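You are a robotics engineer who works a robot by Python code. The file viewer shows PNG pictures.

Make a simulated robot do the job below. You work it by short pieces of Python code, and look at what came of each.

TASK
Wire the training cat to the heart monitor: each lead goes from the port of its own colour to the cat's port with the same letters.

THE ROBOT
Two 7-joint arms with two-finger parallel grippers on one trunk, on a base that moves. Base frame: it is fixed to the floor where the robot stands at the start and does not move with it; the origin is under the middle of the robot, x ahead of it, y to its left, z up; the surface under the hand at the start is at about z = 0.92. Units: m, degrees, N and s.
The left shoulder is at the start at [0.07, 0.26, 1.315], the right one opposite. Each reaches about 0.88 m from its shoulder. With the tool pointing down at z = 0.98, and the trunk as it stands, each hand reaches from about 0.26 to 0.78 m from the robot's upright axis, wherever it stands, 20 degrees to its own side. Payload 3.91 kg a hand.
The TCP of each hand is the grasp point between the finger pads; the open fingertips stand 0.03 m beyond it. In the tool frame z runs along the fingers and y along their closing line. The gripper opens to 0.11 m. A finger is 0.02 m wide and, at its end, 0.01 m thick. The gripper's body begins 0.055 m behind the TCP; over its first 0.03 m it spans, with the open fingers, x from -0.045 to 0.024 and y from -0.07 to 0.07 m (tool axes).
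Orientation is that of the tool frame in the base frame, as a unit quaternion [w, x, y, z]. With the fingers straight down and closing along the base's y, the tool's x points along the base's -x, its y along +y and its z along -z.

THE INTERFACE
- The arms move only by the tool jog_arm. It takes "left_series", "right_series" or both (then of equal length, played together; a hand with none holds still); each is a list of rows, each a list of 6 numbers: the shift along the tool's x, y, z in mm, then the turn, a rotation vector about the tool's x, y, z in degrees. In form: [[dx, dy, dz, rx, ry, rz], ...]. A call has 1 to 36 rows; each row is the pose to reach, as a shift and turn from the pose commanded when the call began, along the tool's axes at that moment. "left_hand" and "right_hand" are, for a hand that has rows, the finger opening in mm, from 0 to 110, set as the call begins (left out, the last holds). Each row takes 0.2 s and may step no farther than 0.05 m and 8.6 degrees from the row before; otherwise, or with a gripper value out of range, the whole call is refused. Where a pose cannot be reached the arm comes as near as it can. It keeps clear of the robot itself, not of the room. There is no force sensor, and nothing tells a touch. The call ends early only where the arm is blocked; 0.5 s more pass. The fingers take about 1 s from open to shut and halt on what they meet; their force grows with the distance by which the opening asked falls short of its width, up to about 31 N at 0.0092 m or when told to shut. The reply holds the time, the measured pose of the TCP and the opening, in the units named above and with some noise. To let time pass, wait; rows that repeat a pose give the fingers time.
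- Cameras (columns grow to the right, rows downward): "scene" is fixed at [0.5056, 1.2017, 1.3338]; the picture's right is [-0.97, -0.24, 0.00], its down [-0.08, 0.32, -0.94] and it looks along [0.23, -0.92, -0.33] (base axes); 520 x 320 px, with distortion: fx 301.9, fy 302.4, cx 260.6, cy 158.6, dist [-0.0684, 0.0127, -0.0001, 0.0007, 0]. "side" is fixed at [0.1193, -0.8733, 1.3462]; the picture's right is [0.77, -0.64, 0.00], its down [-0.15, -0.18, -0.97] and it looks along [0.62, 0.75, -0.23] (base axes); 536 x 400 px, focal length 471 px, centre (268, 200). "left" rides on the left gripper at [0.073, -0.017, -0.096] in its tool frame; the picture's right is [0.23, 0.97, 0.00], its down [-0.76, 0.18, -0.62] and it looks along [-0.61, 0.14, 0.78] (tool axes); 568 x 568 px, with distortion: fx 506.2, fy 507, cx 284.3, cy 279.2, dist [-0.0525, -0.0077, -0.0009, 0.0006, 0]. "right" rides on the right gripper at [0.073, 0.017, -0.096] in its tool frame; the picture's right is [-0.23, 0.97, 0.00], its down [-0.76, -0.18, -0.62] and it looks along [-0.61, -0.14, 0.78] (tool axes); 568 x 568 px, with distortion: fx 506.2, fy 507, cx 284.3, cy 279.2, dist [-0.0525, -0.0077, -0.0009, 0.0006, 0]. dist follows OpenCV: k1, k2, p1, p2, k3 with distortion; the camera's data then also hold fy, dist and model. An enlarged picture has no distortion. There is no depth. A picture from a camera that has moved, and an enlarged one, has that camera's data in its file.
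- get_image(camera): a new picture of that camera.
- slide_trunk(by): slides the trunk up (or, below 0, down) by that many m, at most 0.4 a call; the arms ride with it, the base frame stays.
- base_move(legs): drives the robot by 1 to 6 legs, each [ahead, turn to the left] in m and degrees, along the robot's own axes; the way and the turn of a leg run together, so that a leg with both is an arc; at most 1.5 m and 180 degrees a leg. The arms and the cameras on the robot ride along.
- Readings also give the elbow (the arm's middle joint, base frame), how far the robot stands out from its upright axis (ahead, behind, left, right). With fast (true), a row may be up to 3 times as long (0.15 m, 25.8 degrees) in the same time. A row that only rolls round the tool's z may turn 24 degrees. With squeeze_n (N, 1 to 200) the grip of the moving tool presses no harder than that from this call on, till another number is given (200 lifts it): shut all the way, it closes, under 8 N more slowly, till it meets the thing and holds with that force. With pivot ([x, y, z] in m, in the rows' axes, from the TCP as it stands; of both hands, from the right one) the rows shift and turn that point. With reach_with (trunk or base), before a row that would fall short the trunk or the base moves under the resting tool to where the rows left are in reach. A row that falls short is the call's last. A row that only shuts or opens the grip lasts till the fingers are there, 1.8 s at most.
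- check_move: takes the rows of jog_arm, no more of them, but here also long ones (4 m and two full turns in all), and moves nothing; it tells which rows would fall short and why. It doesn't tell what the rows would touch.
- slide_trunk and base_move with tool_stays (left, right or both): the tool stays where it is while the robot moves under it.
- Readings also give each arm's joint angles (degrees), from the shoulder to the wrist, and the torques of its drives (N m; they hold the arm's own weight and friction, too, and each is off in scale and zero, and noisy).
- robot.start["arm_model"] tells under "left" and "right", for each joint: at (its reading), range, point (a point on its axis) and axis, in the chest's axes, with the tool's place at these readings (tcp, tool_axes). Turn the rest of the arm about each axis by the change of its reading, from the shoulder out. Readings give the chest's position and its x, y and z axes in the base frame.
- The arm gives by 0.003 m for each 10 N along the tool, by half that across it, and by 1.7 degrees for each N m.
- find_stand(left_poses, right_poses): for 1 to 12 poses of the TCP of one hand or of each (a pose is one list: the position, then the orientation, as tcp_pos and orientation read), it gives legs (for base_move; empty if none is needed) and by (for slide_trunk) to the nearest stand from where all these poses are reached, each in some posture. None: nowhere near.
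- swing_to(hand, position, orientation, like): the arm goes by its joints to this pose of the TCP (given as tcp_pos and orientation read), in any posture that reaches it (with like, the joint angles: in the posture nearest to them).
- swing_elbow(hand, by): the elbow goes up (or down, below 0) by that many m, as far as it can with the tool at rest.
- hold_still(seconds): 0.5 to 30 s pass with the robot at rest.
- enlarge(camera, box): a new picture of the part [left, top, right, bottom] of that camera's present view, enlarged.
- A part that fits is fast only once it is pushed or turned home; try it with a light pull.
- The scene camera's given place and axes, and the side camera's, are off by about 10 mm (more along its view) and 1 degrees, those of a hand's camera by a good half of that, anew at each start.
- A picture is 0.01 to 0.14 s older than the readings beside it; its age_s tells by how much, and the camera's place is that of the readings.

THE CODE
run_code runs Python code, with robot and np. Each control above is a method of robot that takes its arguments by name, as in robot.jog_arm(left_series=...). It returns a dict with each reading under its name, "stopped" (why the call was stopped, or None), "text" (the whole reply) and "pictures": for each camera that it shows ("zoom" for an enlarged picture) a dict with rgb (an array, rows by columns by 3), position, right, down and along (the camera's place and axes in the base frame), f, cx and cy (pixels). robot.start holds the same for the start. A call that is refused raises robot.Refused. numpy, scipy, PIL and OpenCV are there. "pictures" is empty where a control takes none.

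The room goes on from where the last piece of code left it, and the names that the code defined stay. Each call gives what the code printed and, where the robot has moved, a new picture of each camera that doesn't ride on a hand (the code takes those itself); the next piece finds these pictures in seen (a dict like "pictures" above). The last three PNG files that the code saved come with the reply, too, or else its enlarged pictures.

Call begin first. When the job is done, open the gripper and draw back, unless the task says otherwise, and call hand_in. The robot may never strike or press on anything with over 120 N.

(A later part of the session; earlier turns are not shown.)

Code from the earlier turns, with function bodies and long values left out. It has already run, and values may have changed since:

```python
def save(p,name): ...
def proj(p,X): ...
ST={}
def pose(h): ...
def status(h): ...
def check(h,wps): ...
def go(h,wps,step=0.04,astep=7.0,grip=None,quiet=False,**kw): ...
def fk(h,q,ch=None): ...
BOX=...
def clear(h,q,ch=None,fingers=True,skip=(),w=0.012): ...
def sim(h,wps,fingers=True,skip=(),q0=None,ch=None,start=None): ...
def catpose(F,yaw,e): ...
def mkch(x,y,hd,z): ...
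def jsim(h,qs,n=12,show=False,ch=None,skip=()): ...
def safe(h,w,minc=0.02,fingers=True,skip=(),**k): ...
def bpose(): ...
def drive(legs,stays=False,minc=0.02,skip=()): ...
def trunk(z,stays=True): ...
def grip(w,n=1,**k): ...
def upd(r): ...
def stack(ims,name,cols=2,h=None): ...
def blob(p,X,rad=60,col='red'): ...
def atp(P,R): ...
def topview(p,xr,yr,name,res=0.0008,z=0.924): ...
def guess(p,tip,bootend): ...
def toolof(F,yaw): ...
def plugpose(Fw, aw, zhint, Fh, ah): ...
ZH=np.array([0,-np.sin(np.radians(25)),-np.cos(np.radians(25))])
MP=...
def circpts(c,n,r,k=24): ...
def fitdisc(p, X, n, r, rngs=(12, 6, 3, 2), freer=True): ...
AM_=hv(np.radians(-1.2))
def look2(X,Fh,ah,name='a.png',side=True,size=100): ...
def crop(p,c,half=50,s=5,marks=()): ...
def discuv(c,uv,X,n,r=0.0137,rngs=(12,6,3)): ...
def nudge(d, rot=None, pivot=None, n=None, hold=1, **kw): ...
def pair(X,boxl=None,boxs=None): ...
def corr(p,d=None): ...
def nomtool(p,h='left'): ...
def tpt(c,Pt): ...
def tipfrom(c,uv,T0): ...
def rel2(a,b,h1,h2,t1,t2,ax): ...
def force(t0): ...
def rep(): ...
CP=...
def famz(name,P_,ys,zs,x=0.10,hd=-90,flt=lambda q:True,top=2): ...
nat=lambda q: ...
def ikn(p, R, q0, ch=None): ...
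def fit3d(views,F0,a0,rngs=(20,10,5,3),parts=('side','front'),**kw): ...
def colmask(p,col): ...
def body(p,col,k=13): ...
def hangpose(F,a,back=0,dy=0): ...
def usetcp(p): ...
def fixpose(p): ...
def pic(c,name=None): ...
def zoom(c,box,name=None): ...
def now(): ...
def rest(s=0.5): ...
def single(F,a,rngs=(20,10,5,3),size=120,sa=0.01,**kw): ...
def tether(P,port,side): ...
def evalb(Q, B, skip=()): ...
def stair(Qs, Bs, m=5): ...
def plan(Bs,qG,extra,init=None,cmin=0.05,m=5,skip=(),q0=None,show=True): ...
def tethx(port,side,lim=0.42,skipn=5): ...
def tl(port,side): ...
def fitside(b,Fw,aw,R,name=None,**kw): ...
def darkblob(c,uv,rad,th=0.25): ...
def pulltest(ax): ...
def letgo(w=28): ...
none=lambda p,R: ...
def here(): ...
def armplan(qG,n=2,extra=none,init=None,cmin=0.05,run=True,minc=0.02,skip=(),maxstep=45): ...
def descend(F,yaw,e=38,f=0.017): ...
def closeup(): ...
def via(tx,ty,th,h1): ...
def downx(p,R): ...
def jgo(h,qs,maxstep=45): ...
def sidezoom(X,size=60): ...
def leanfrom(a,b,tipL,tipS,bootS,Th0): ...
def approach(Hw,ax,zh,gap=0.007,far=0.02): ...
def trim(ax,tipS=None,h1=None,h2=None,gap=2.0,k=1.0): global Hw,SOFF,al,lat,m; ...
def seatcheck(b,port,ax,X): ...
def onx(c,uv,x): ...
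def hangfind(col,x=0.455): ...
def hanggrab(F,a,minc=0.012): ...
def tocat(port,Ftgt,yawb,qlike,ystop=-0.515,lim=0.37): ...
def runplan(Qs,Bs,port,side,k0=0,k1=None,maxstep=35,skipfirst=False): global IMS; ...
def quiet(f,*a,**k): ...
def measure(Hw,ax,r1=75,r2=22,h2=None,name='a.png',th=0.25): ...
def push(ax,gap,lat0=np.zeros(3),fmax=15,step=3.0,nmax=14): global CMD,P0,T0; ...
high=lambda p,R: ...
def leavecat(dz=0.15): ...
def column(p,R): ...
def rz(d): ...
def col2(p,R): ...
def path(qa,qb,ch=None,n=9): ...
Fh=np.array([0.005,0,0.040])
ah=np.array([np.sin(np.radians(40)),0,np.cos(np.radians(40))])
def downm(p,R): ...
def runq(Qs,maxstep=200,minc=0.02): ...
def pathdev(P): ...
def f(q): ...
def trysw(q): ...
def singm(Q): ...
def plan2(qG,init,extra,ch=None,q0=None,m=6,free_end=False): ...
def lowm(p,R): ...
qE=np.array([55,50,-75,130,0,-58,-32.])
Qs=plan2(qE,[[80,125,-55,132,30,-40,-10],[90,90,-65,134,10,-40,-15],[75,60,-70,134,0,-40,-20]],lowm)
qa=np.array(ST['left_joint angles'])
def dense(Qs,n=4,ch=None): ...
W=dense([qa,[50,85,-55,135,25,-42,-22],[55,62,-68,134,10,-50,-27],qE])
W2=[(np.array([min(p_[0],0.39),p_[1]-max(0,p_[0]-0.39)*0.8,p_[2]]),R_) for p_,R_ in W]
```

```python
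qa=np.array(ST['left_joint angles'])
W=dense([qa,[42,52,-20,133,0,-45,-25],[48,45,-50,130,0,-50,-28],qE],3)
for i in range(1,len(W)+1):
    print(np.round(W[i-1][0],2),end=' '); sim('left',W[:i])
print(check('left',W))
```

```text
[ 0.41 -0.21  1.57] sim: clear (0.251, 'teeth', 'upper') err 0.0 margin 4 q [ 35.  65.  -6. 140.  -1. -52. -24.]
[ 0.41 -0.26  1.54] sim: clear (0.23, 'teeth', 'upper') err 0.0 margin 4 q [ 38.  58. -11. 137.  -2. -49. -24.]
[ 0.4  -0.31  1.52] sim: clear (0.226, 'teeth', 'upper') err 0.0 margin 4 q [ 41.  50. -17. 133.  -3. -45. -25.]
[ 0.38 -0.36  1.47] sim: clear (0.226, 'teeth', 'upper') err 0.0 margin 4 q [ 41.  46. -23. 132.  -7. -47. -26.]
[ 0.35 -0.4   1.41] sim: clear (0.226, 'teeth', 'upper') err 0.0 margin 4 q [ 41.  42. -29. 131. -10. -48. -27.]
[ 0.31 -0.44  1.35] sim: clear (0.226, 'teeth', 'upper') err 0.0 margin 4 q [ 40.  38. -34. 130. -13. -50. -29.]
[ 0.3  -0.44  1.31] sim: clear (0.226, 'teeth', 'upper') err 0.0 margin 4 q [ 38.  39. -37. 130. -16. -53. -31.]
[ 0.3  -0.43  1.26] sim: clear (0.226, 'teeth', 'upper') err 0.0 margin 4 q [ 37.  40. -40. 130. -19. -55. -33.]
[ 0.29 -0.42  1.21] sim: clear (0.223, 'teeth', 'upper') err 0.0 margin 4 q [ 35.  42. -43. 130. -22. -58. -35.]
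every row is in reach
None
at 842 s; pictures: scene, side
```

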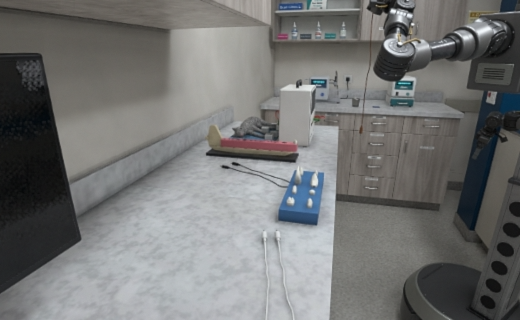

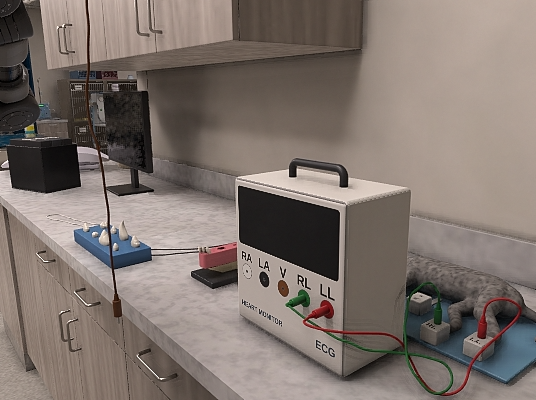

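```python
go('left',W,step=0.02,astep=4)
print(drive([[0.12,0]]))
PG=plugpose(np.array([0.49,-0.365,1.09]),AM_,ZH,Fh,ah)
sim('left',[PG]); check('left',[PG])
PP=plugpose(MP['V']-AM_*0.02,AM_,ZH,Fh,ah)
sim('left',[PG,PP]); print(MP)
```

```text
left p [ 0.2939 -0.4183  1.218 ] z [ 0.36  -0.878 -0.315] x [0.926 0.297 0.231] w 0.0114 q [36.0, 41.8, -43.1, 130.0, -23.5, -57.9, -32.1] elbow [0.3144, 0.0251, 1.1865] t 848.7
legs [[0.12, 0.0]]
bsim (0.032, 'rear', 'upper', 'R', -46) end [ -0.137  -0.219 -45.7  ] err 0 q [ 36.  42. -43. 130. -24. -58. -32.]
base [ -0.1347  -0.2206 -45.9   ] [-0.136, -0.2215, 1.4101]
left p [ 0.378  -0.5038  1.2198] z [ 0.358 -0.879 -0.315] x [0.927 0.294 0.234] w 0.0114 q [35.9, 41.9, -43.1, 130.0, -23.3, -57.8, -32.4] elbow [0.404, -0.0615, 1.1839] t 850.8
True
sim: clear (0.055, 'plugs', 'grip') err 0.0181 margin 1 q [ 102.   18. -146.  127.  -83.  -58.   89.]
left hand would fall short: row 3 (row 3: joint 3, 5 at its end (1 is at the shoulder); short by 0.044 m and 11.0 degrees; another posture of the arm reaches the last pose; with reach_with the robot looks for a place from which the rows are in reach)
sim: clear (0.013, 'plugs', 'grip') err 0.0181 margin 1 q [  96.   42. -146.  113.  -35.  -68.   26.]
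{'RA': array([ 0.596 , -0.2346,  1.0268]), 'LA': array([ 0.5949, -0.2846,  1.0268]), 'V': array([ 0.5939, -0.3346,  1.0268]), 'RL': array([ 0.5928, -0.3846,  1.0268]), 'LL': array([ 0.5918, -0.4346,  1.0268])}
at 851 s; pictures: scene, side
```

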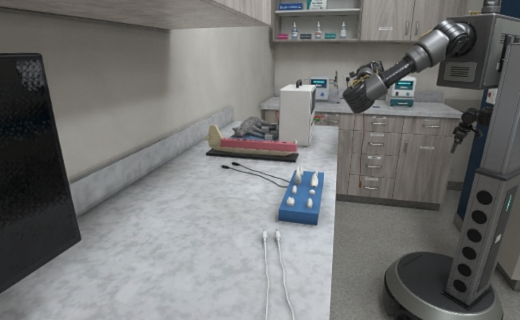

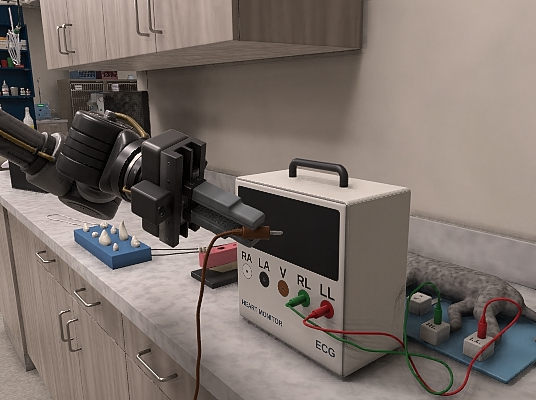

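```python
PG=plugpose(np.array([0.50,-0.35,1.07]),AM_,ZH,Fh,ah)
qG=ikn(*PG,[60,50,-98,124,-18,-100,-21]); print(qG, clear('left',qG))
qa=np.array(ST['left_joint angles'])
P=path(qa,qG,None,7); print(np.round(P,2).tolist(),pathdev(P).max()); c=jsim('left',[qG])
if c>0.02:
    try: print(jgo('left',[qG],20))
    except robot.Refused as ex: print(ex)
```

```text
[ 45.9969  57.1392 -81.1941 127.7886   7.0298 -90.4202 -55.6813] (0.05, 'plugs', 'grip')
[[0.38, -0.5, 1.22], [0.39, -0.49, 1.2], [0.41, -0.47, 1.17], [0.42, -0.45, 1.15], [0.44, -0.42, 1.13], [0.45, -0.38, 1.11], [0.47, -0.34, 1.09]] 0.01965494256558898
jsim (0.05, 'plugs', 'grip') self 0.209 lo [ 0.09 -0.54  1.06] hi [0.5  0.07 1.45]
left p [ 0.4673 -0.3414  1.0907] z [ 0.762 -0.282 -0.582] x [0.647 0.31  0.697] w 0.0114 q [42.8, 56.5, -76.1, 127.6, 2.6, -90.9, -54.5] elbow [0.4278, 0.0025, 1.2475] t 856.2
True
at 856 s; pictures: scene, side
```

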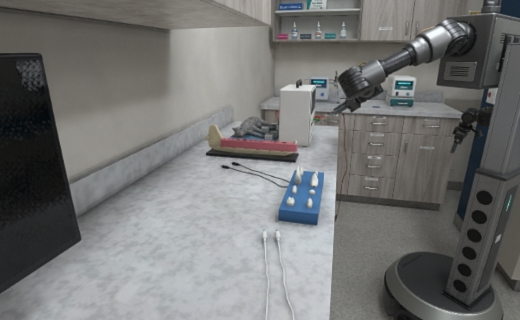

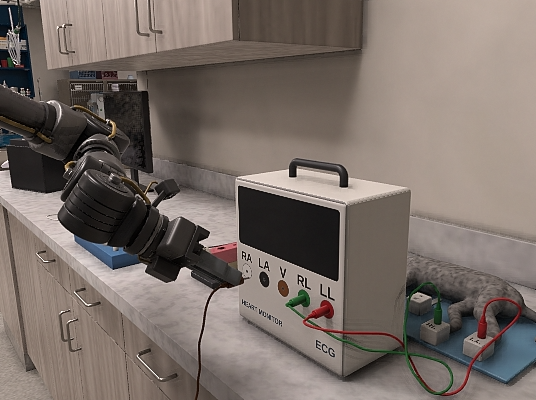

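```python
PG=plugpose(np.array([0.525,-0.335,1.027]),AM_,ZH,Fh,ah)
print(safe('left',[PG],minc=0.01,step=0.02))
rest(1)
BL=[240,105,340,205]
a=zoom('left',BL); b=zoom('side',sidezoom(tpt(a,Fh),72))
print(a['rgb'].shape,b['rgb'].shape)
save(a,'a.png'); save(b,'b.png')
print(proj(a,tpt(a,Fh+ah*0.014)),proj(b,tpt(a,Fh+ah*0.014)),proj(b,tpt(a,Fh-ah*0.036)))
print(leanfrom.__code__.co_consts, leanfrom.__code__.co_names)
```

```text
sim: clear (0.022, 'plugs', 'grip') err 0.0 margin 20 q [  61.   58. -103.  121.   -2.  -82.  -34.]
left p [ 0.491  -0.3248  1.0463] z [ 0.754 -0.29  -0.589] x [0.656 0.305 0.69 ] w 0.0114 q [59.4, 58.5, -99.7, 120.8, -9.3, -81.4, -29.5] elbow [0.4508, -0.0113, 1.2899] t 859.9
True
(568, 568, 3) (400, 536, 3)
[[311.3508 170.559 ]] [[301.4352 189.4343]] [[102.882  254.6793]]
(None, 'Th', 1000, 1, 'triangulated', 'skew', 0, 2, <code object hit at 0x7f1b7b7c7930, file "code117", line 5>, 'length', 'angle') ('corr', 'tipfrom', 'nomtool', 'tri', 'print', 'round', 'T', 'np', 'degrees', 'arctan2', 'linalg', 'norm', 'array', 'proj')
at 862 s; pictures: scene, side, a.png, b.png
```

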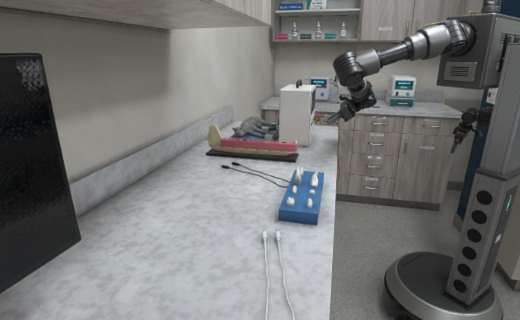

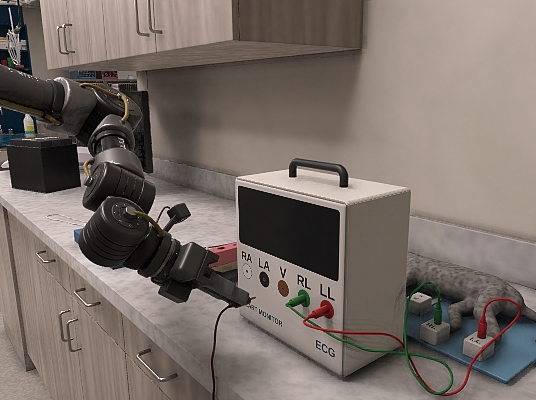

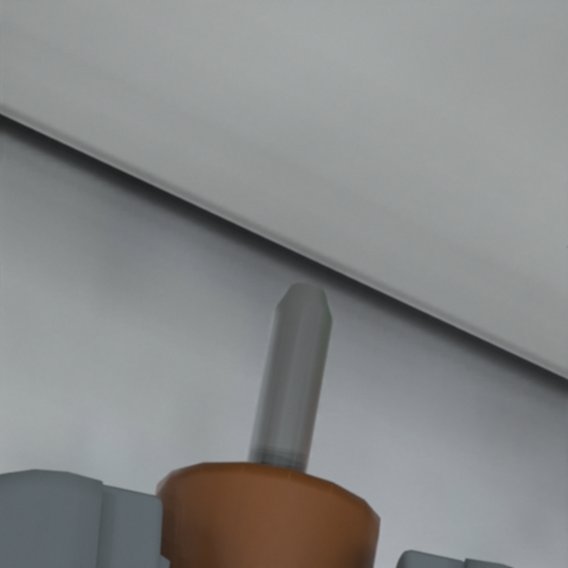

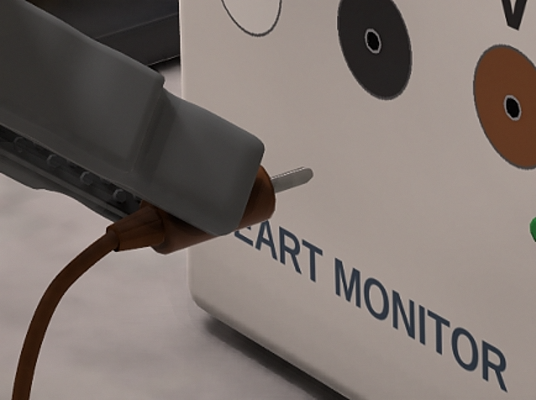

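```python
Th,ah,SOFF=leanfrom(a,b,(306,292),(311,173),(113,238),Fh+ah*0.014)
print(Th,ah,SOFF)
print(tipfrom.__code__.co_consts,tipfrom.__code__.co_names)
```

```text
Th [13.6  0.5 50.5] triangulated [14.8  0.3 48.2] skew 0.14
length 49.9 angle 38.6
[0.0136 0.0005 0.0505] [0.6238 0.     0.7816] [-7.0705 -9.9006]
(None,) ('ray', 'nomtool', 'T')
at 862 s; pictures: none, as the robot has not moved
```

```python
Fh=Th-ah*0.014; SOFF=SOFF*72/60
Hw=MP['V']; BS=sidezoom(Hw); BL=[240,105,340,205]
print(approach(Hw,AM_,ZH))
m,(al,lat)=measure(Hw,AM_)
print(m[2:],al,lat)
```

```text
sim: clear (0.036, 'mon', 'grip') err 0.0 margin 27 q [  66.   60. -104.  111.  -10.  -71.  -28.]
fine err mm [1.6 0.8 0. ] deg [ 0.25 -0.11  0.19] w 0.0114
True
own tip [306. 292.] hole [326.1 203.1] | side tip [231.8 192.1] hole [267.3 200.1]
hole-tip: along 7.25 lateral [-0.04 -1.94 -2.85] skew 0.22 0.17
(array([326.1075, 203.0598]), array([267.2833, 200.1288]), array([306., 292.]), array([231.8062, 192.0892])) 7.2468675626847086 [-0.0406 -1.9362 -2.8453]
at 868 s; pictures: scene, side, a.png
```

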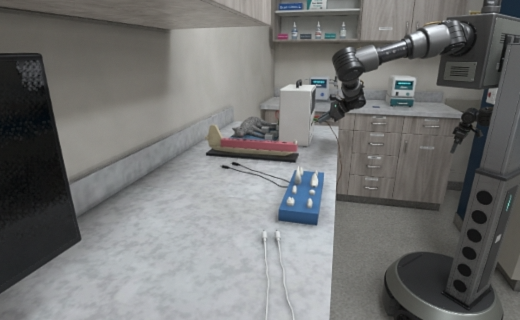

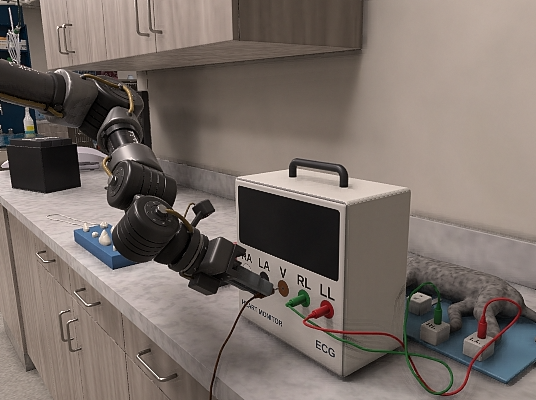

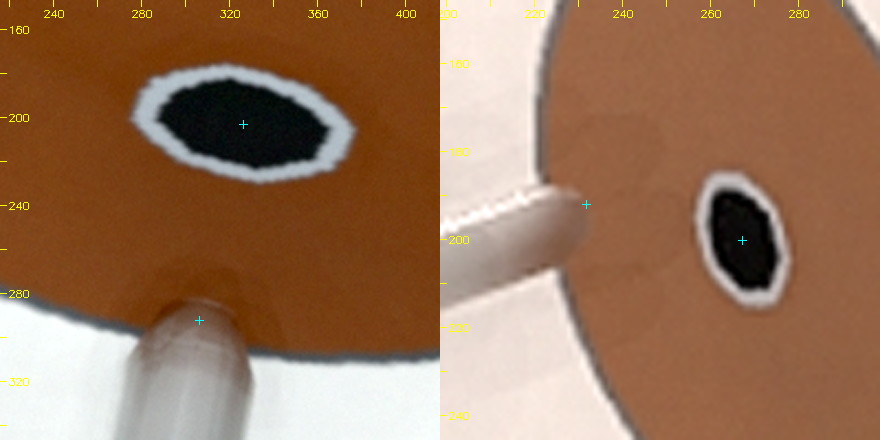

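```python
out=trim(AM_,tipS=(230,194.5))
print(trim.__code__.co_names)
print(type(out))
```

```text
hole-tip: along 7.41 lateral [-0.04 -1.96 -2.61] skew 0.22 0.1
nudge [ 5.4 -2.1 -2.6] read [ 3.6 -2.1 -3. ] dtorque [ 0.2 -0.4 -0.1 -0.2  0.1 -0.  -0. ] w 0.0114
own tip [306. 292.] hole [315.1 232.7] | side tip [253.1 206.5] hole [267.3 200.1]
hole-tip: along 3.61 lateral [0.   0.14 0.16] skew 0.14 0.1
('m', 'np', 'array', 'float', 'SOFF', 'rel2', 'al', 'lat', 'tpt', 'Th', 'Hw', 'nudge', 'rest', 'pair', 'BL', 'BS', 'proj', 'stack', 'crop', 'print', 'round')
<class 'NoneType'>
at 870 s; pictures: scene, side, a.png
```

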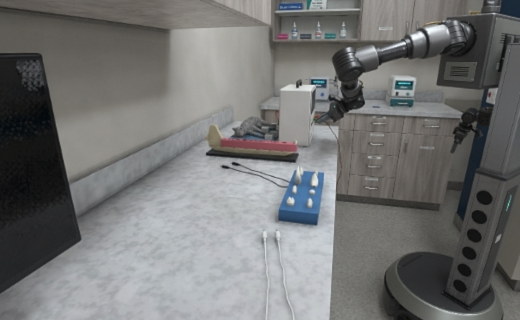

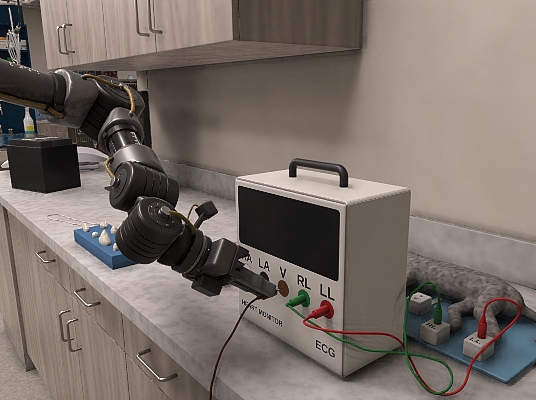

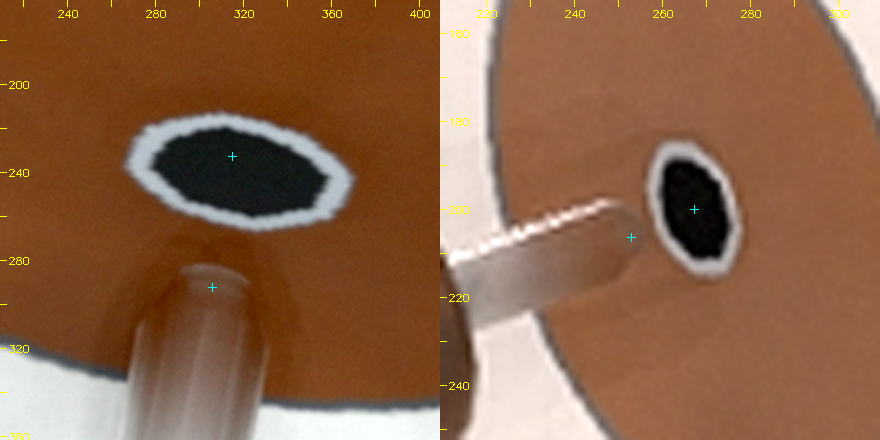

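```python
al,lat=rel2(m[0],m[1],np.array([318,239.5]),m[3],m[4],np.array([253.5,206]),AM_)
print(push(AM_,al,lat))
```

```text
hole-tip: along 3.28 lateral [-0.   -0.1   0.22] skew 0.06 0.04
0.1mm/0N 1.8mm/1N 5.6mm/3N 7.7mm/4N 8.1mm/5N 8.1mm/9N 13.7mm/7N 13.8mm/9N 13.9mm/13N lat [0.  0.1 0.3] w 0.0114 elbow [0.4548, -0.0099, 1.3091] True
True
at 879 s; pictures: scene, side
```

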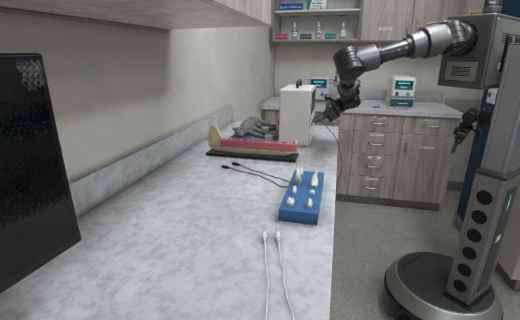

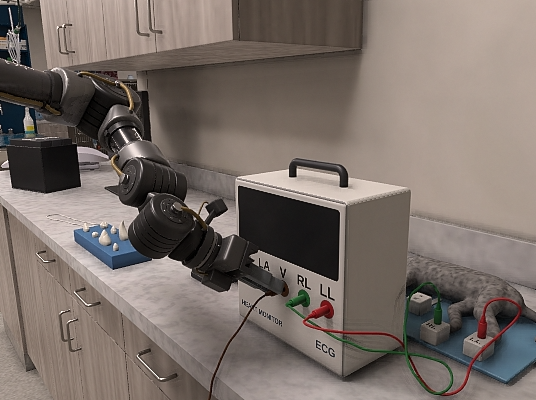

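```python
print(pulltest(AM_))
a,b=pair(Hw,[200,100,400,300],sidezoom(Hw,90))
stack([a['rgb'],b['rgb']],'a.png')
```

```text
back 5.9 moved 0.1 F 5.7
back 8.9 moved 0.0 F 2.5
back 10.4 moved -0.1 F -0.0
back 11.6 moved -0.0 F -1.5
back 12.8 moved -0.1 F -2.1
True
at 884 s; pictures: scene, side, a.png
```

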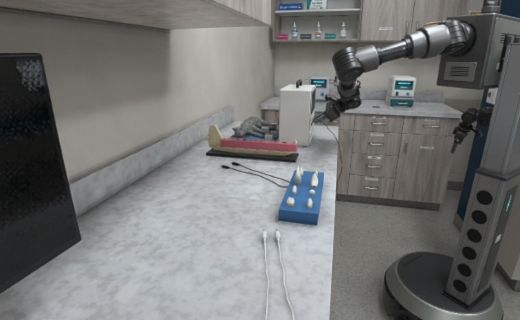

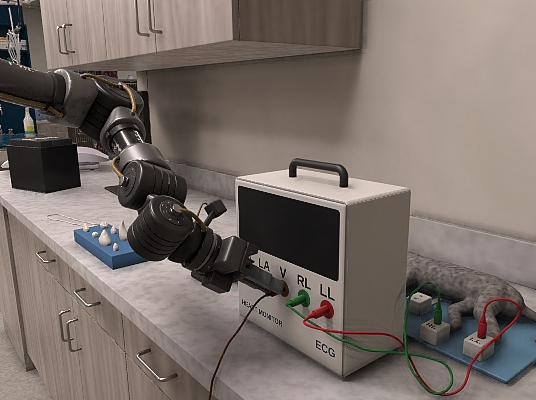

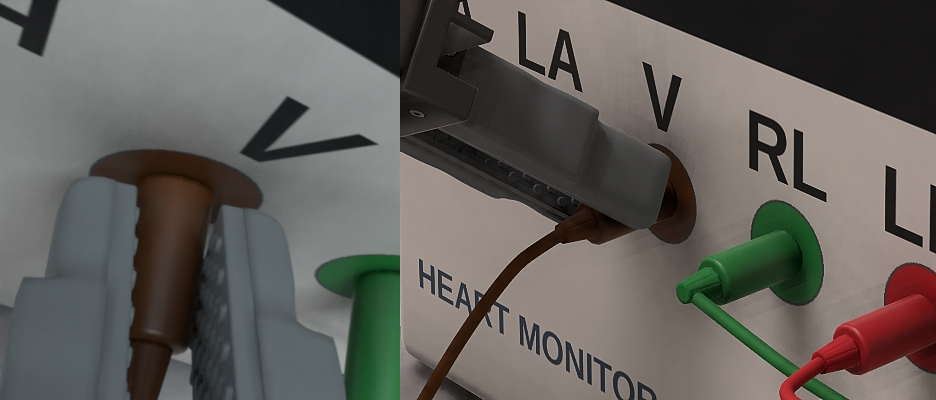

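```python
print(letgo())
status('left')
b=zoom('side',sidezoom(Hw,90),'b.png')
z=zoom('scene',[280,60,440,300],'z.png')
```

```text
None
left p [ 0.5505 -0.3006  1.0947] z [ 0.778 -0.274 -0.566] x [0.629 0.318 0.71 ] w 0.0278 q [60.2, 64.2, -83.4, 119.4, -43.4, -73.1, -9.4] elbow [0.451, 0.0162, 1.3179] t 888.5
at 889 s; pictures: scene, side, b.png, z.png
```

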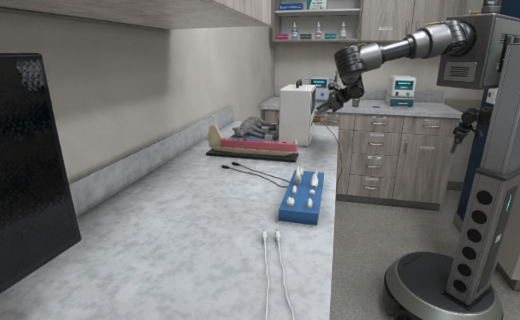

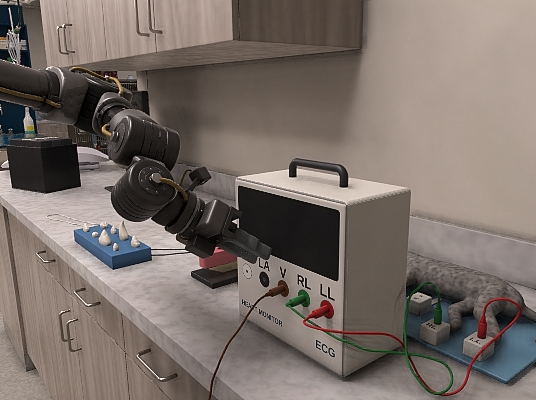

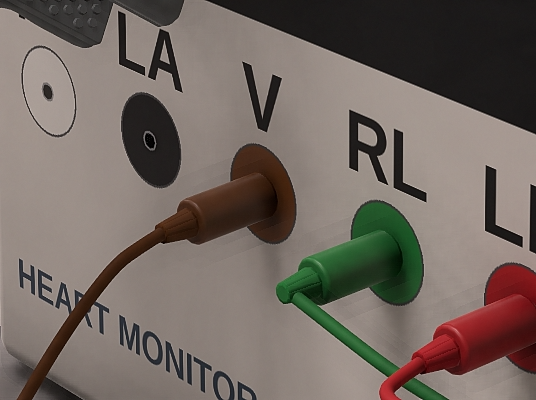

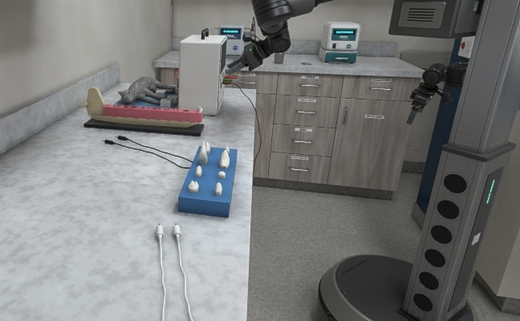

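```python
s=corr(pic('side'))
for uv in ((215,378),(210,398),(230,343)):
    print(uv,onx(s,uv,0.45),onx(s,uv,0.44),onx(s,uv,0.47))
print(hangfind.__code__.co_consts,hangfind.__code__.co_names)
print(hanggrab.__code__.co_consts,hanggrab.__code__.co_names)
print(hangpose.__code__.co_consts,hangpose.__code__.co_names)
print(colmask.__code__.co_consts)
```

```text
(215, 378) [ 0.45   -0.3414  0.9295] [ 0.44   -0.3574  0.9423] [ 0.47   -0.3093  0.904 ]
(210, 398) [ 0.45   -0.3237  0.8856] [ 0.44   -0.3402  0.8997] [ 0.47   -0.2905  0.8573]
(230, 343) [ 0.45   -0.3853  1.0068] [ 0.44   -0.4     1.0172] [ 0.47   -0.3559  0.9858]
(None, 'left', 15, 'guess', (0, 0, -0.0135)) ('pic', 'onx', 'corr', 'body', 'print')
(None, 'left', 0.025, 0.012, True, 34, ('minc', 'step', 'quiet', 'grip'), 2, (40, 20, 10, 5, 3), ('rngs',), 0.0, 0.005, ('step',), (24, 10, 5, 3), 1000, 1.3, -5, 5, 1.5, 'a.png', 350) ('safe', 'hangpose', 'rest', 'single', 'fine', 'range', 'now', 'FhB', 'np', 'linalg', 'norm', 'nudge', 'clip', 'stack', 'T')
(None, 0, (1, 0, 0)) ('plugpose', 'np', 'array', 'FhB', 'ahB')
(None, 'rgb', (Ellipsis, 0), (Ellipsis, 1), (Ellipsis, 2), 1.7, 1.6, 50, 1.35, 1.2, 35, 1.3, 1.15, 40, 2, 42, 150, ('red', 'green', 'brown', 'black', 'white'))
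at 889 s; pictures: none, as the robot has not moved
```

```python
p,R=pose('left')
print(safe('left',[(p+np.array([-0.08,0.0,0.04]),R)],minc=0.02))
BOX['hang']=([0.425,-0.38,0.40],[0.47,-0.27,0.95]); BOX['hang2']=([0.45,-0.37,0.92],[0.6,-0.31,1.04])
qH=ikn(*catpose(np.array([0.385,-0.33,0.56]),180,30),[10,15,-47,82,47,-74,45],mkch(*bpose(),1.18)); print(qH)
out=armplan(qH,3,init=[[65,35,-100,120,-10,-90,-10],[32,12,-58,105,25,-85,-10],[20,13,-52,95,37,-80,25]],cmin=0.04,run=False)
print(type(out))
```

```text
sim: clear (0.051, 'mon', 'grip') err 0.028 margin 1 q [ 105.   31. -146.  133.  -83.  -64.   81.]
NOT MOVED
False
[  7.7398  21.82   -53.8769  90.8847  56.1939 -77.3288  44.5643]
cost 1.16 clear 0.014 mon self 0.089
    [ 60.  64. -83. 119. -43. -73.  -9.] [ 0.55 -0.3   1.1 ]
    [ 56.  33. -69. 132. -15. -71.   4.] [ 0.28 -0.56  1.25]
    [ 38.  27. -66. 119.   8. -73.  18.] [ 0.31 -0.56  1.12]
    [ 20.  21. -62. 106.  32. -76.  31.] [ 0.3  -0.49  0.95]
    [  8.  22. -54.  91.  56. -77.  45.] [ 0.37 -0.33  0.83]
<class 'numpy.ndarray'>
at 889 s; pictures: none, as the robot has not moved
```

```python
print(safe('left',[(p+np.array([-0.025,0.0,0.02]),R)],minc=0.01))
try:
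    out=armplan(qH,3,init=[[56,33,-69,132,-15,-71,4],[38,27,-66,119,8,-73,18],[20,21,-62,106,32,-76,31]],cmin=0.04,run=True)
except robot.Refused as ex: print(ex)
status('left')
```

```text
sim: clear (0.036, 'mon', 'grip') err 0.0 margin 1 q [  92.   48. -123.  124.  -83.  -70.   55.]
left p [ 0.5256 -0.3006  1.117 ] z [ 0.775 -0.277 -0.568] x [0.632 0.318 0.707] w 0.0278 q [8.1, 43.1, -10.6, 126.0, -30.4, -82.2, -66.6] elbow [0.3311, 0.0385, 1.1391] t 891.5
True
cost 1.18 clear 0.028 mon self 0.087
    [  8.  43. -11. 126. -30. -82. -67.] [ 0.53 -0.3   1.12]
    [ 11.  31. -25. 131.  -9. -78. -39.] [ 0.41 -0.42  1.13]
    [  8.  26. -36. 118.  13. -78. -11.] [ 0.38 -0.42  1.  ]
    [  6.  21. -47. 105.  34. -79.  17.] [ 0.33 -0.4   0.89]
    [  8.  22. -54.  91.  56. -77.  45.] [ 0.37 -0.33  0.83]
left p [ 0.3664 -0.3268  0.8292] z [ 0.502  0.004 -0.865] x [-0.865 -0.007 -0.502] w 0.0278 q [7.9, 21.5, -54.3, 90.9, 58.3, -77.4, 43.0] elbow [0.2286, -0.0576, 1.0551] t 896.7
left p [ 0.3664 -0.3268  0.8292] z [ 0.502  0.004 -0.865] x [-0.865 -0.007 -0.502] w 0.0278 q [7.9, 21.5, -54.3, 90.9, 58.3, -77.4, 43.0] elbow [0.2286, -0.0576, 1.0551] t 896.7
at 897 s; pictures: scene, side
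```

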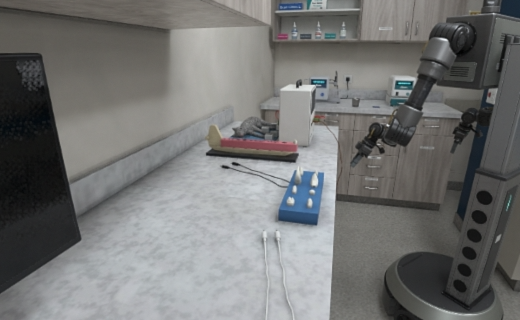

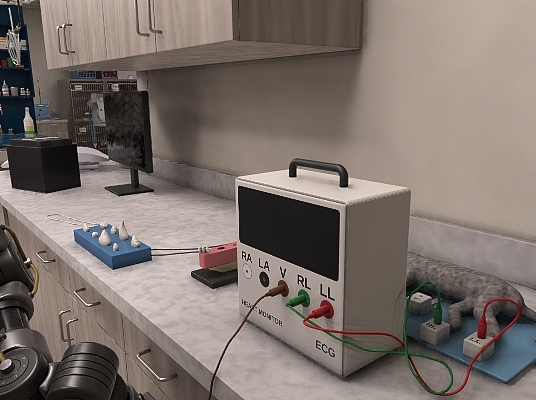

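```python
BOX.pop('hang');BOX.pop('hang2')
print(clear('left',np.array(ST['left_joint angles']),mkch(*bpose(),1.18)))
trunk(1.18,stays=False); grip(60); rest(2)
a=pic('left','l.png'); status('left')
try:
    F=hangfind('brown'); print(F)
except Exception as ex: print(ex)
```

```text
(0.067, 'handles', 'grip')
chest [-0.136, -0.2219, 1.1793]
left p [ 0.3649 -0.3283  0.5982] z [ 0.499  0.003 -0.867] x [-0.867 -0.003 -0.499] w 0.0278 q [7.6, 21.3, -53.8, 90.9, 58.0, -77.2, 42.6] elbow [0.2258, -0.0583, 0.8229] t 900.2
left p [ 0.3654 -0.3284  0.5959] z [ 0.499  0.003 -0.867] x [-0.867 -0.003 -0.499] w 0.0592 q [7.3, 21.3, -53.2, 90.8, 57.5, -76.8, 42.7] elbow [0.2227, -0.0562, 0.8221] t 903.5
guess [ 0.455  -0.3285  0.4752]
[ 0.455  -0.3285  0.4617]
at 904 s; pictures: scene, side, l.png
```

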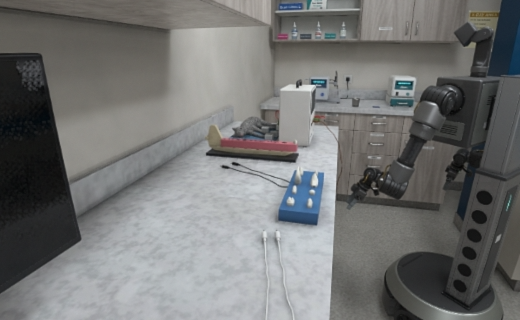

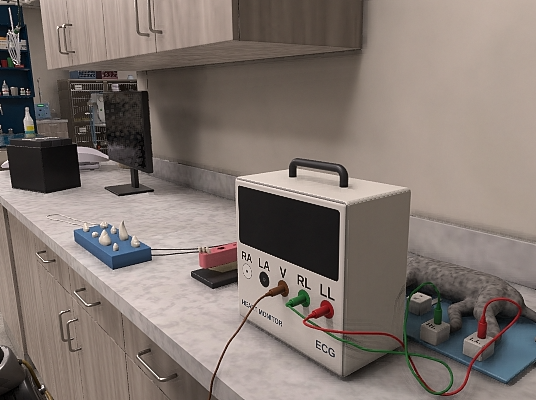

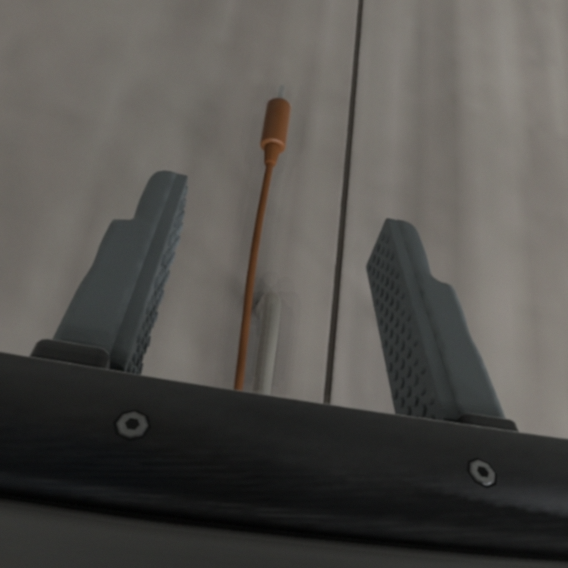

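```python
F,a_,im=single(F,np.array([0.03,0,-1.]),rngs=(24,12,6,3),size=110)
print(F,a_)
stack([im],'a.png',cols=1)
for back in (0.025,0): sim('left',[hangpose(F,a_,back)])
```

```text
plug F [ 0.4491 -0.329   0.4664] a [ 0.029  0.002 -1.   ] res 0.09
  in tool [ -8.   -0.8 154. ] angle 28.2 want [ 4.9  0.  39.7]
[ 0.4491 -0.329   0.4664] [ 0.0291  0.0025 -0.9996]
sim: clear (0.04, 'handles', 'grip') err 0.0 margin 36 q [  6.  13. -37.  65.  33. -54.  55.]
sim: clear (0.015, 'handles', 'grip') err 0.0 margin 36 q [  8.  13. -33.  63.  29. -52.  55.]
at 904 s; pictures: a.png
```

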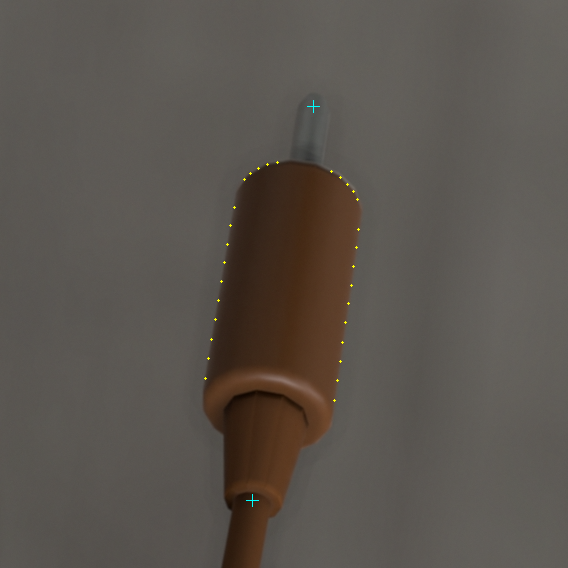

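```python
out=hanggrab(F,a_)
print(out)
Fh,ah=out
```

```text
sim: clear (0.04, 'handles', 'grip') err 0.0 margin 36 q [  6.  13. -37.  65.  33. -54.  55.]
plug F [ 0.4483 -0.3281  0.4665] a [ 0.031  0.005 -0.999] res 0.12
  in tool [-15.6   0.4  52.7] angle 30.7 want [ 4.9  0.  39.7]
fine err mm [1.4 0.  1.2] deg [ 0.03 -0.2  -0.27] w 0.0339
plug F [ 0.4489 -0.3285  0.4673] a [ 0.033  0.006 -0.999] res 0.16
  in tool [ 5.6 -0.3 39.6] angle 31.1 want [ 4.9  0.  39.7]
(array([ 0.0056, -0.0003,  0.0396]), array([0.5167, 0.0009, 0.8562]))
at 911 s; pictures: scene, side, a.png
```

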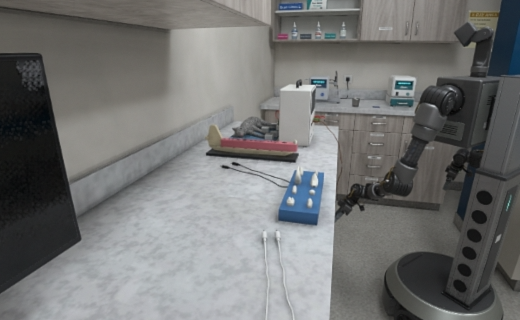

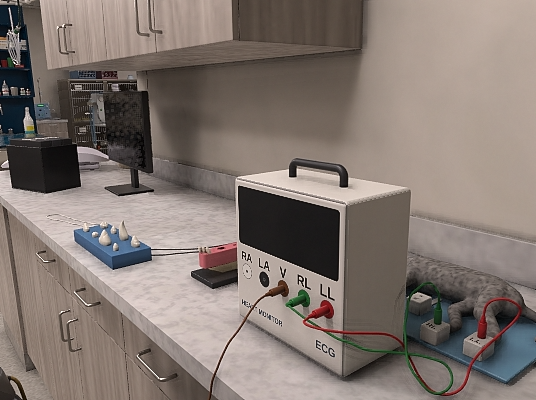

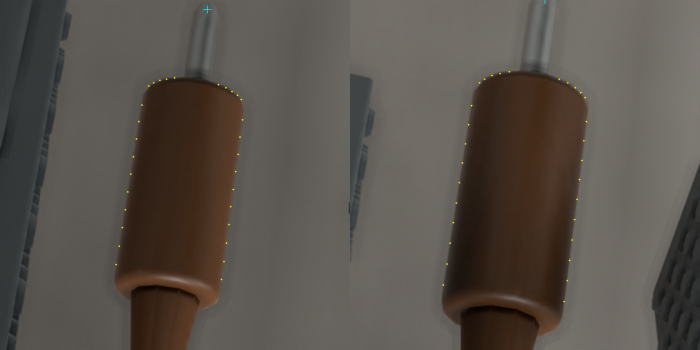

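```python
closeup()
Fh[1]=0; ah[1]=0; ah/=np.linalg.norm(ah)
p,R=pose('left')
print(safe('left',[(p+np.array([-0.03,-0.005,0.015]),R),(np.array([0.355,-0.37,0.62]),R)],minc=0.01,step=0.02))
pic('left','l.png')
trunk(1.42,stays=False)
pic('left','l2.png')
```

```text
0.012
0.0117
sim: clear (0.044, 'handles', 'grip') err 0.0 margin 7 q [ 20.  20. -73.  87.  77. -85.  38.]
left p [ 0.3527 -0.3704  0.6198] z [ 0.545  0.003 -0.839] x [-0.839  0.005 -0.545] w 0.0116 q [20.4, 20.0, -74.6, 87.0, 77.3, -85.6, 39.1] elbow [0.2648, -0.1167, 0.8395] t 917.4
True
chest [-0.1354, -0.2229, 1.4179]
left p [ 0.3539 -0.3701  0.8599] z [ 0.545  0.003 -0.839] x [-0.839  0.005 -0.545] w 0.0116 q [20.8, 20.1, -75.2, 87.1, 77.8, -86.0, 39.1] elbow [0.2672, -0.1181, 1.0786] t 921.2
at 921 s; pictures: scene, side, l.png, l2.png
```

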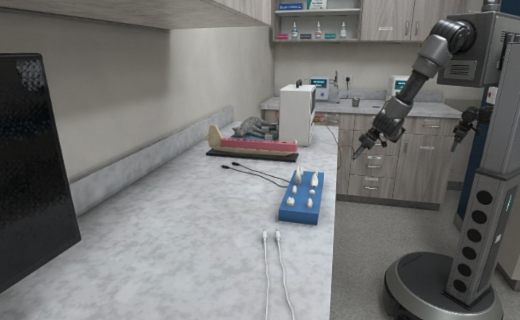

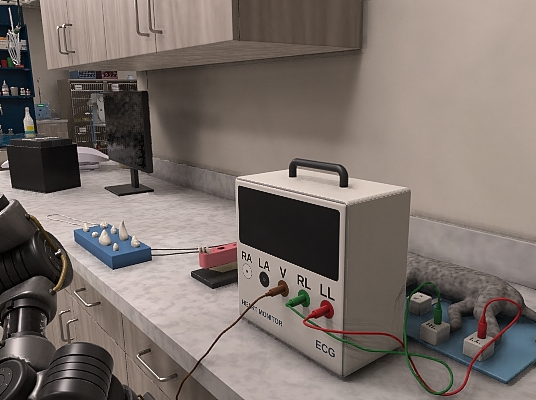

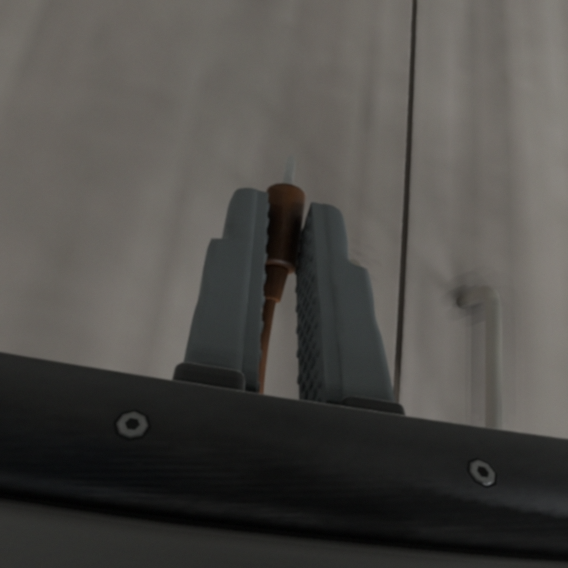

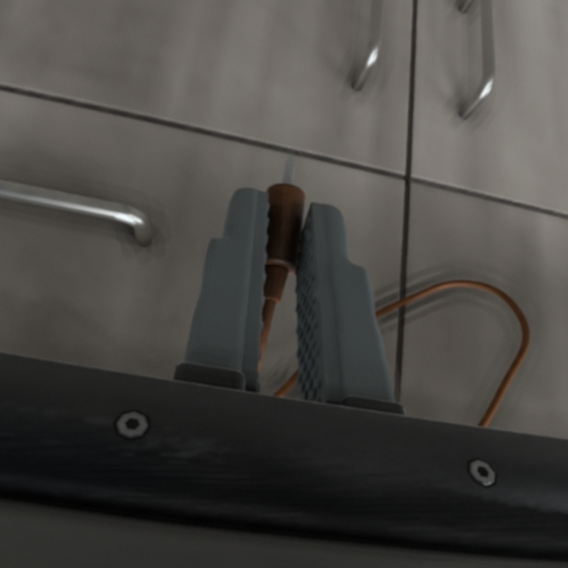

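```python
print(CP, here())
Qs,Bs,c=tocat('V',np.array([0.77,-0.56,1.09]),-55,[-9,102,-60,90,-50,29,-68],lim=0.39)
print(np.round(Qs)); print(np.round(Bs,3)); print(np.min(c) if np.ndim(c) else c)
```

```text
{'RA': array([ 0.815, -0.277,  0.956]), 'LA': array([ 0.803, -0.345,  0.956]), 'V': array([ 0.869, -0.426,  0.956]), 'RL': array([ 0.8  , -0.499,  0.956]), 'LL': array([ 0.8044, -0.5687,  0.9558])} [np.float64(-0.1347), np.float64(-0.2206), np.float64(-45.9), 1.4179]
[ 0.1    -0.4628]
cost 9.76 clear 0.039 redc self 0.098
   [ -0.13  -0.22 -45.9    1.42] [  46.   21. -124.   92.   51.  -48.   84.] [ 0.24 -0.52  0.91] z [ 0.3 -0.8 -0.5] x [-0.6  0.3 -0.8]
   [ -0.06  -0.3  -45.9    1.42] [  46.   21. -124.   92.   51.  -48.   84.] [ 0.32 -0.6   0.91] z [ 0.3 -0.8 -0.5] x [-0.6  0.3 -0.8]
   [ -0.06  -0.3  -45.9    1.42] [ 104.   37. -135.  101.    1.   27.    9.] [ 0.41 -0.6   1.19] z [-0.6 -0.6 -0.6] x [ 0.8 -0.5 -0.3]
   [  0.02  -0.38 -45.9    1.42] [ 104.   37. -135.  101.    1.   27.    9.] [ 0.49 -0.68  1.19] z [-0.6 -0.6 -0.6] x [ 0.8 -0.5 -0.3]
   [  0.02  -0.38 -45.9    1.42] [  92.   51. -113.  115.  -19.   30.   -4.] [ 0.42 -0.6   1.19] z [-0.8 -0.5 -0.5] x [ 0.6 -0.7 -0.4]
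   [  0.1   -0.46 -45.9    1.42] [  92.   51. -113.  115.  -19.   30.   -4.] [ 0.5  -0.68  1.19] z [-0.8 -0.5 -0.5] x [ 0.6 -0.7 -0.4]
   [  0.1   -0.46 -45.9    1.42] [ 77.  64. -93. 129. -38.  33. -19.] [ 0.45 -0.57  1.2 ] z [-0.8 -0.3 -0.5] x [ 0.5 -0.8 -0.3]
   [  0.1   -0.46 -60.     1.42] [ 77.  64. -93. 129. -38.  33. -19.] [ 0.42 -0.66  1.2 ] z [-0.9 -0.1 -0.5] x [ 0.3 -0.9 -0.3]
   [  0.1   -0.46 -60.     1.42] [ 56.  78. -72. 132. -49.  39. -39.] [ 0.46 -0.57  1.18] z [-0.9 -0.1 -0.5] x [ 0.2 -0.9 -0.2]
   [  0.1   -0.46 -75.     1.42] [ 56.  78. -72. 132. -49.  39. -39.] [ 0.42 -0.66  1.18] z [-0.9  0.1 -0.5] x [-0.  -1.  -0.2]
   [  0.1   -0.46 -75.     1.42] [ 35. 115. -53. 127. -59.  46. -56.] [ 0.61 -0.54  1.23] z [-0.6 -0.  -0.8] x [ 0.3 -0.9 -0.2]
   [  0.1   -0.46 -90.     1.42] [ 35. 115. -53. 127. -59.  46. -56.] [ 0.57 -0.67  1.23] z [-0.6  0.1 -0.8] x [ 0.1 -1.  -0.2]
   [  0.1   -0.46 -90.     1.42] [ -9. 112. -51.  92. -59.  37. -65.] [ 0.78 -0.57  1.13] z [-0.3  0.4 -0.9] x [ 0.5 -0.7 -0.5]
tether 0.39398334757614223
[[  21.   20.  -75.   87.   78.  -86.   39.]
 [  46.   21. -124.   92.   51.  -48.   84.]
 [ 104.   37. -135.  101.    1.   27.    9.]
 [  92.   51. -113.  115.  -19.   30.   -4.]
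 [  77.   64.  -93.  129.  -38.   33.  -19.]
 [  56.   78.  -72.  132.  -49.   39.  -39.]
 [  35.  115.  -53.  127.  -59.   46.  -56.]
 [  -9.  112.  -51.   92.  -59.   37.  -65.]]
[[ -0.135  -0.221 -45.9     1.42 ]
 [ -0.056  -0.301 -45.9     1.42 ]
 [  0.022  -0.382 -45.9     1.42 ]
 [  0.1    -0.463 -45.9     1.42 ]
 [  0.1    -0.463 -60.      1.42 ]
 [  0.1    -0.463 -75.      1.42 ]
 [  0.1    -0.463 -90.      1.42 ]]
0.03852928663831423
at 921 s; pictures: none, as the robot has not moved
```

```python
try:
    print(runplan(Qs,Bs,'V','R',k0=0,k1=4))
except robot.Refused as ex: print(ex)
stack([i['rgb'] if isinstance(i,dict) else i for i in IMS],'s.png',cols=2)
```

```text
left p [ 0.2375 -0.5232  0.9054] z [ 0.292 -0.816 -0.499] x [-0.559  0.278 -0.781] w 0.0116 q [42.1, 22.3, -116.9, 92.9, 49.3, -45.7, 79.6] elbow [0.3462, -0.169, 1.1421] t 924.1
legs [[0.112, 0.0]]
bsim (0.043, 'rear', 'upper', 'R', -46) end [ -0.056  -0.301 -45.9  ] err 0 q [  42.   22. -117.   93.   49.  -46.   80.]
base [ -0.0613  -0.3007 -45.7   ] [-0.0562, -0.304, 1.418]
left p [ 0.3163 -0.6037  0.9034] z [ 0.287 -0.817 -0.5  ] x [-0.561  0.28  -0.779] w 0.0116 q [42.1, 22.3, -116.8, 92.8, 49.3, -45.7, 79.6] elbow [0.4244, -0.2548, 1.1426] t 925.8
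   tether 0.383
left p [ 0.4069 -0.6024  1.1827] z [-0.595 -0.571 -0.566] x [ 0.797 -0.513 -0.32 ] w 0.0116 q [102.3, 38.6, -131.5, 101.0, -2.3, 26.9, 7.3] elbow [0.5469, -0.2345, 1.466] t 930.2
legs [[0.117, 0.0]]
bsim (0.072, 'mon', 'wrist', 'L', -46) end [  0.02   -0.384 -45.7  ] err 0 q [ 102.   39. -132.  101.   -2.   27.    7.]
base [  0.0225  -0.3847 -45.4   ] [0.0265, -0.3875, 1.4216]
left p [ 0.4915 -0.6858  1.1818] z [-0.595 -0.572 -0.565] x [ 0.797 -0.51  -0.323] w 0.0116 q [102.3, 38.6, -131.5, 101.0, -2.3, 26.9, 7.4] elbow [0.629, -0.3204, 1.4689] t 931.9
   tether 0.39
left p [ 0.4234 -0.6042  1.1926] z [-0.753 -0.451 -0.479] x [ 0.642 -0.664 -0.385] w 0.0116 q [94.1, 49.6, -117.3, 114.4, -16.3, 30.5, -3.4] elbow [0.64, -0.2528, 1.4272] t 933.4
legs [[0.11, 0.0]]
bsim (0.058, 'mon', 'wrist', 'L', -45) end [  0.1    -0.463 -45.4  ] err 0 q [  94.   50. -117.  114.  -16.   30.   -3.]
base [  0.1011  -0.4638 -46.1   ] [0.0981, -0.4594, 1.4242]
left p [ 0.4945 -0.6784  1.1945] z [-0.751 -0.456 -0.477] x [ 0.645 -0.661 -0.383] w 0.0116 q [94.0, 49.7, -117.2, 114.5, -16.1, 30.4, -3.1] elbow [0.7133, -0.3307, 1.4283] t 934.9
   tether 0.388
left p [ 0.4547 -0.5679  1.2019] z [-0.828 -0.321 -0.46 ] x [ 0.491 -0.811 -0.319] w 0.0116 q [74.5, 64.1, -88.9, 129.5, -40.0, 32.8, -19.1] elbow [0.6986, -0.2345, 1.3714] t 936.6
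legs [[0.0, -13.9]]
bsim (0.05, 'mon', 'grip', 'L', -46) end [  0.101  -0.464 -60.   ] err 0 q [ 74.  64. -89. 130. -40.  33. -19.]
base [  0.0997  -0.4614 -59.7   ] [0.1, -0.4632, 1.4228]
left p [ 0.418  -0.6517  1.202 ] z [-0.881 -0.111 -0.46 ] x [ 0.281 -0.905 -0.32 ] w 0.0116 q [74.6, 64.1, -88.9, 129.5, -39.9, 32.8, -18.9] elbow [0.7346, -0.3879, 1.3764] t 938.3
   tether 0.389
True
at 938 s; pictures: scene, side, s.png
```

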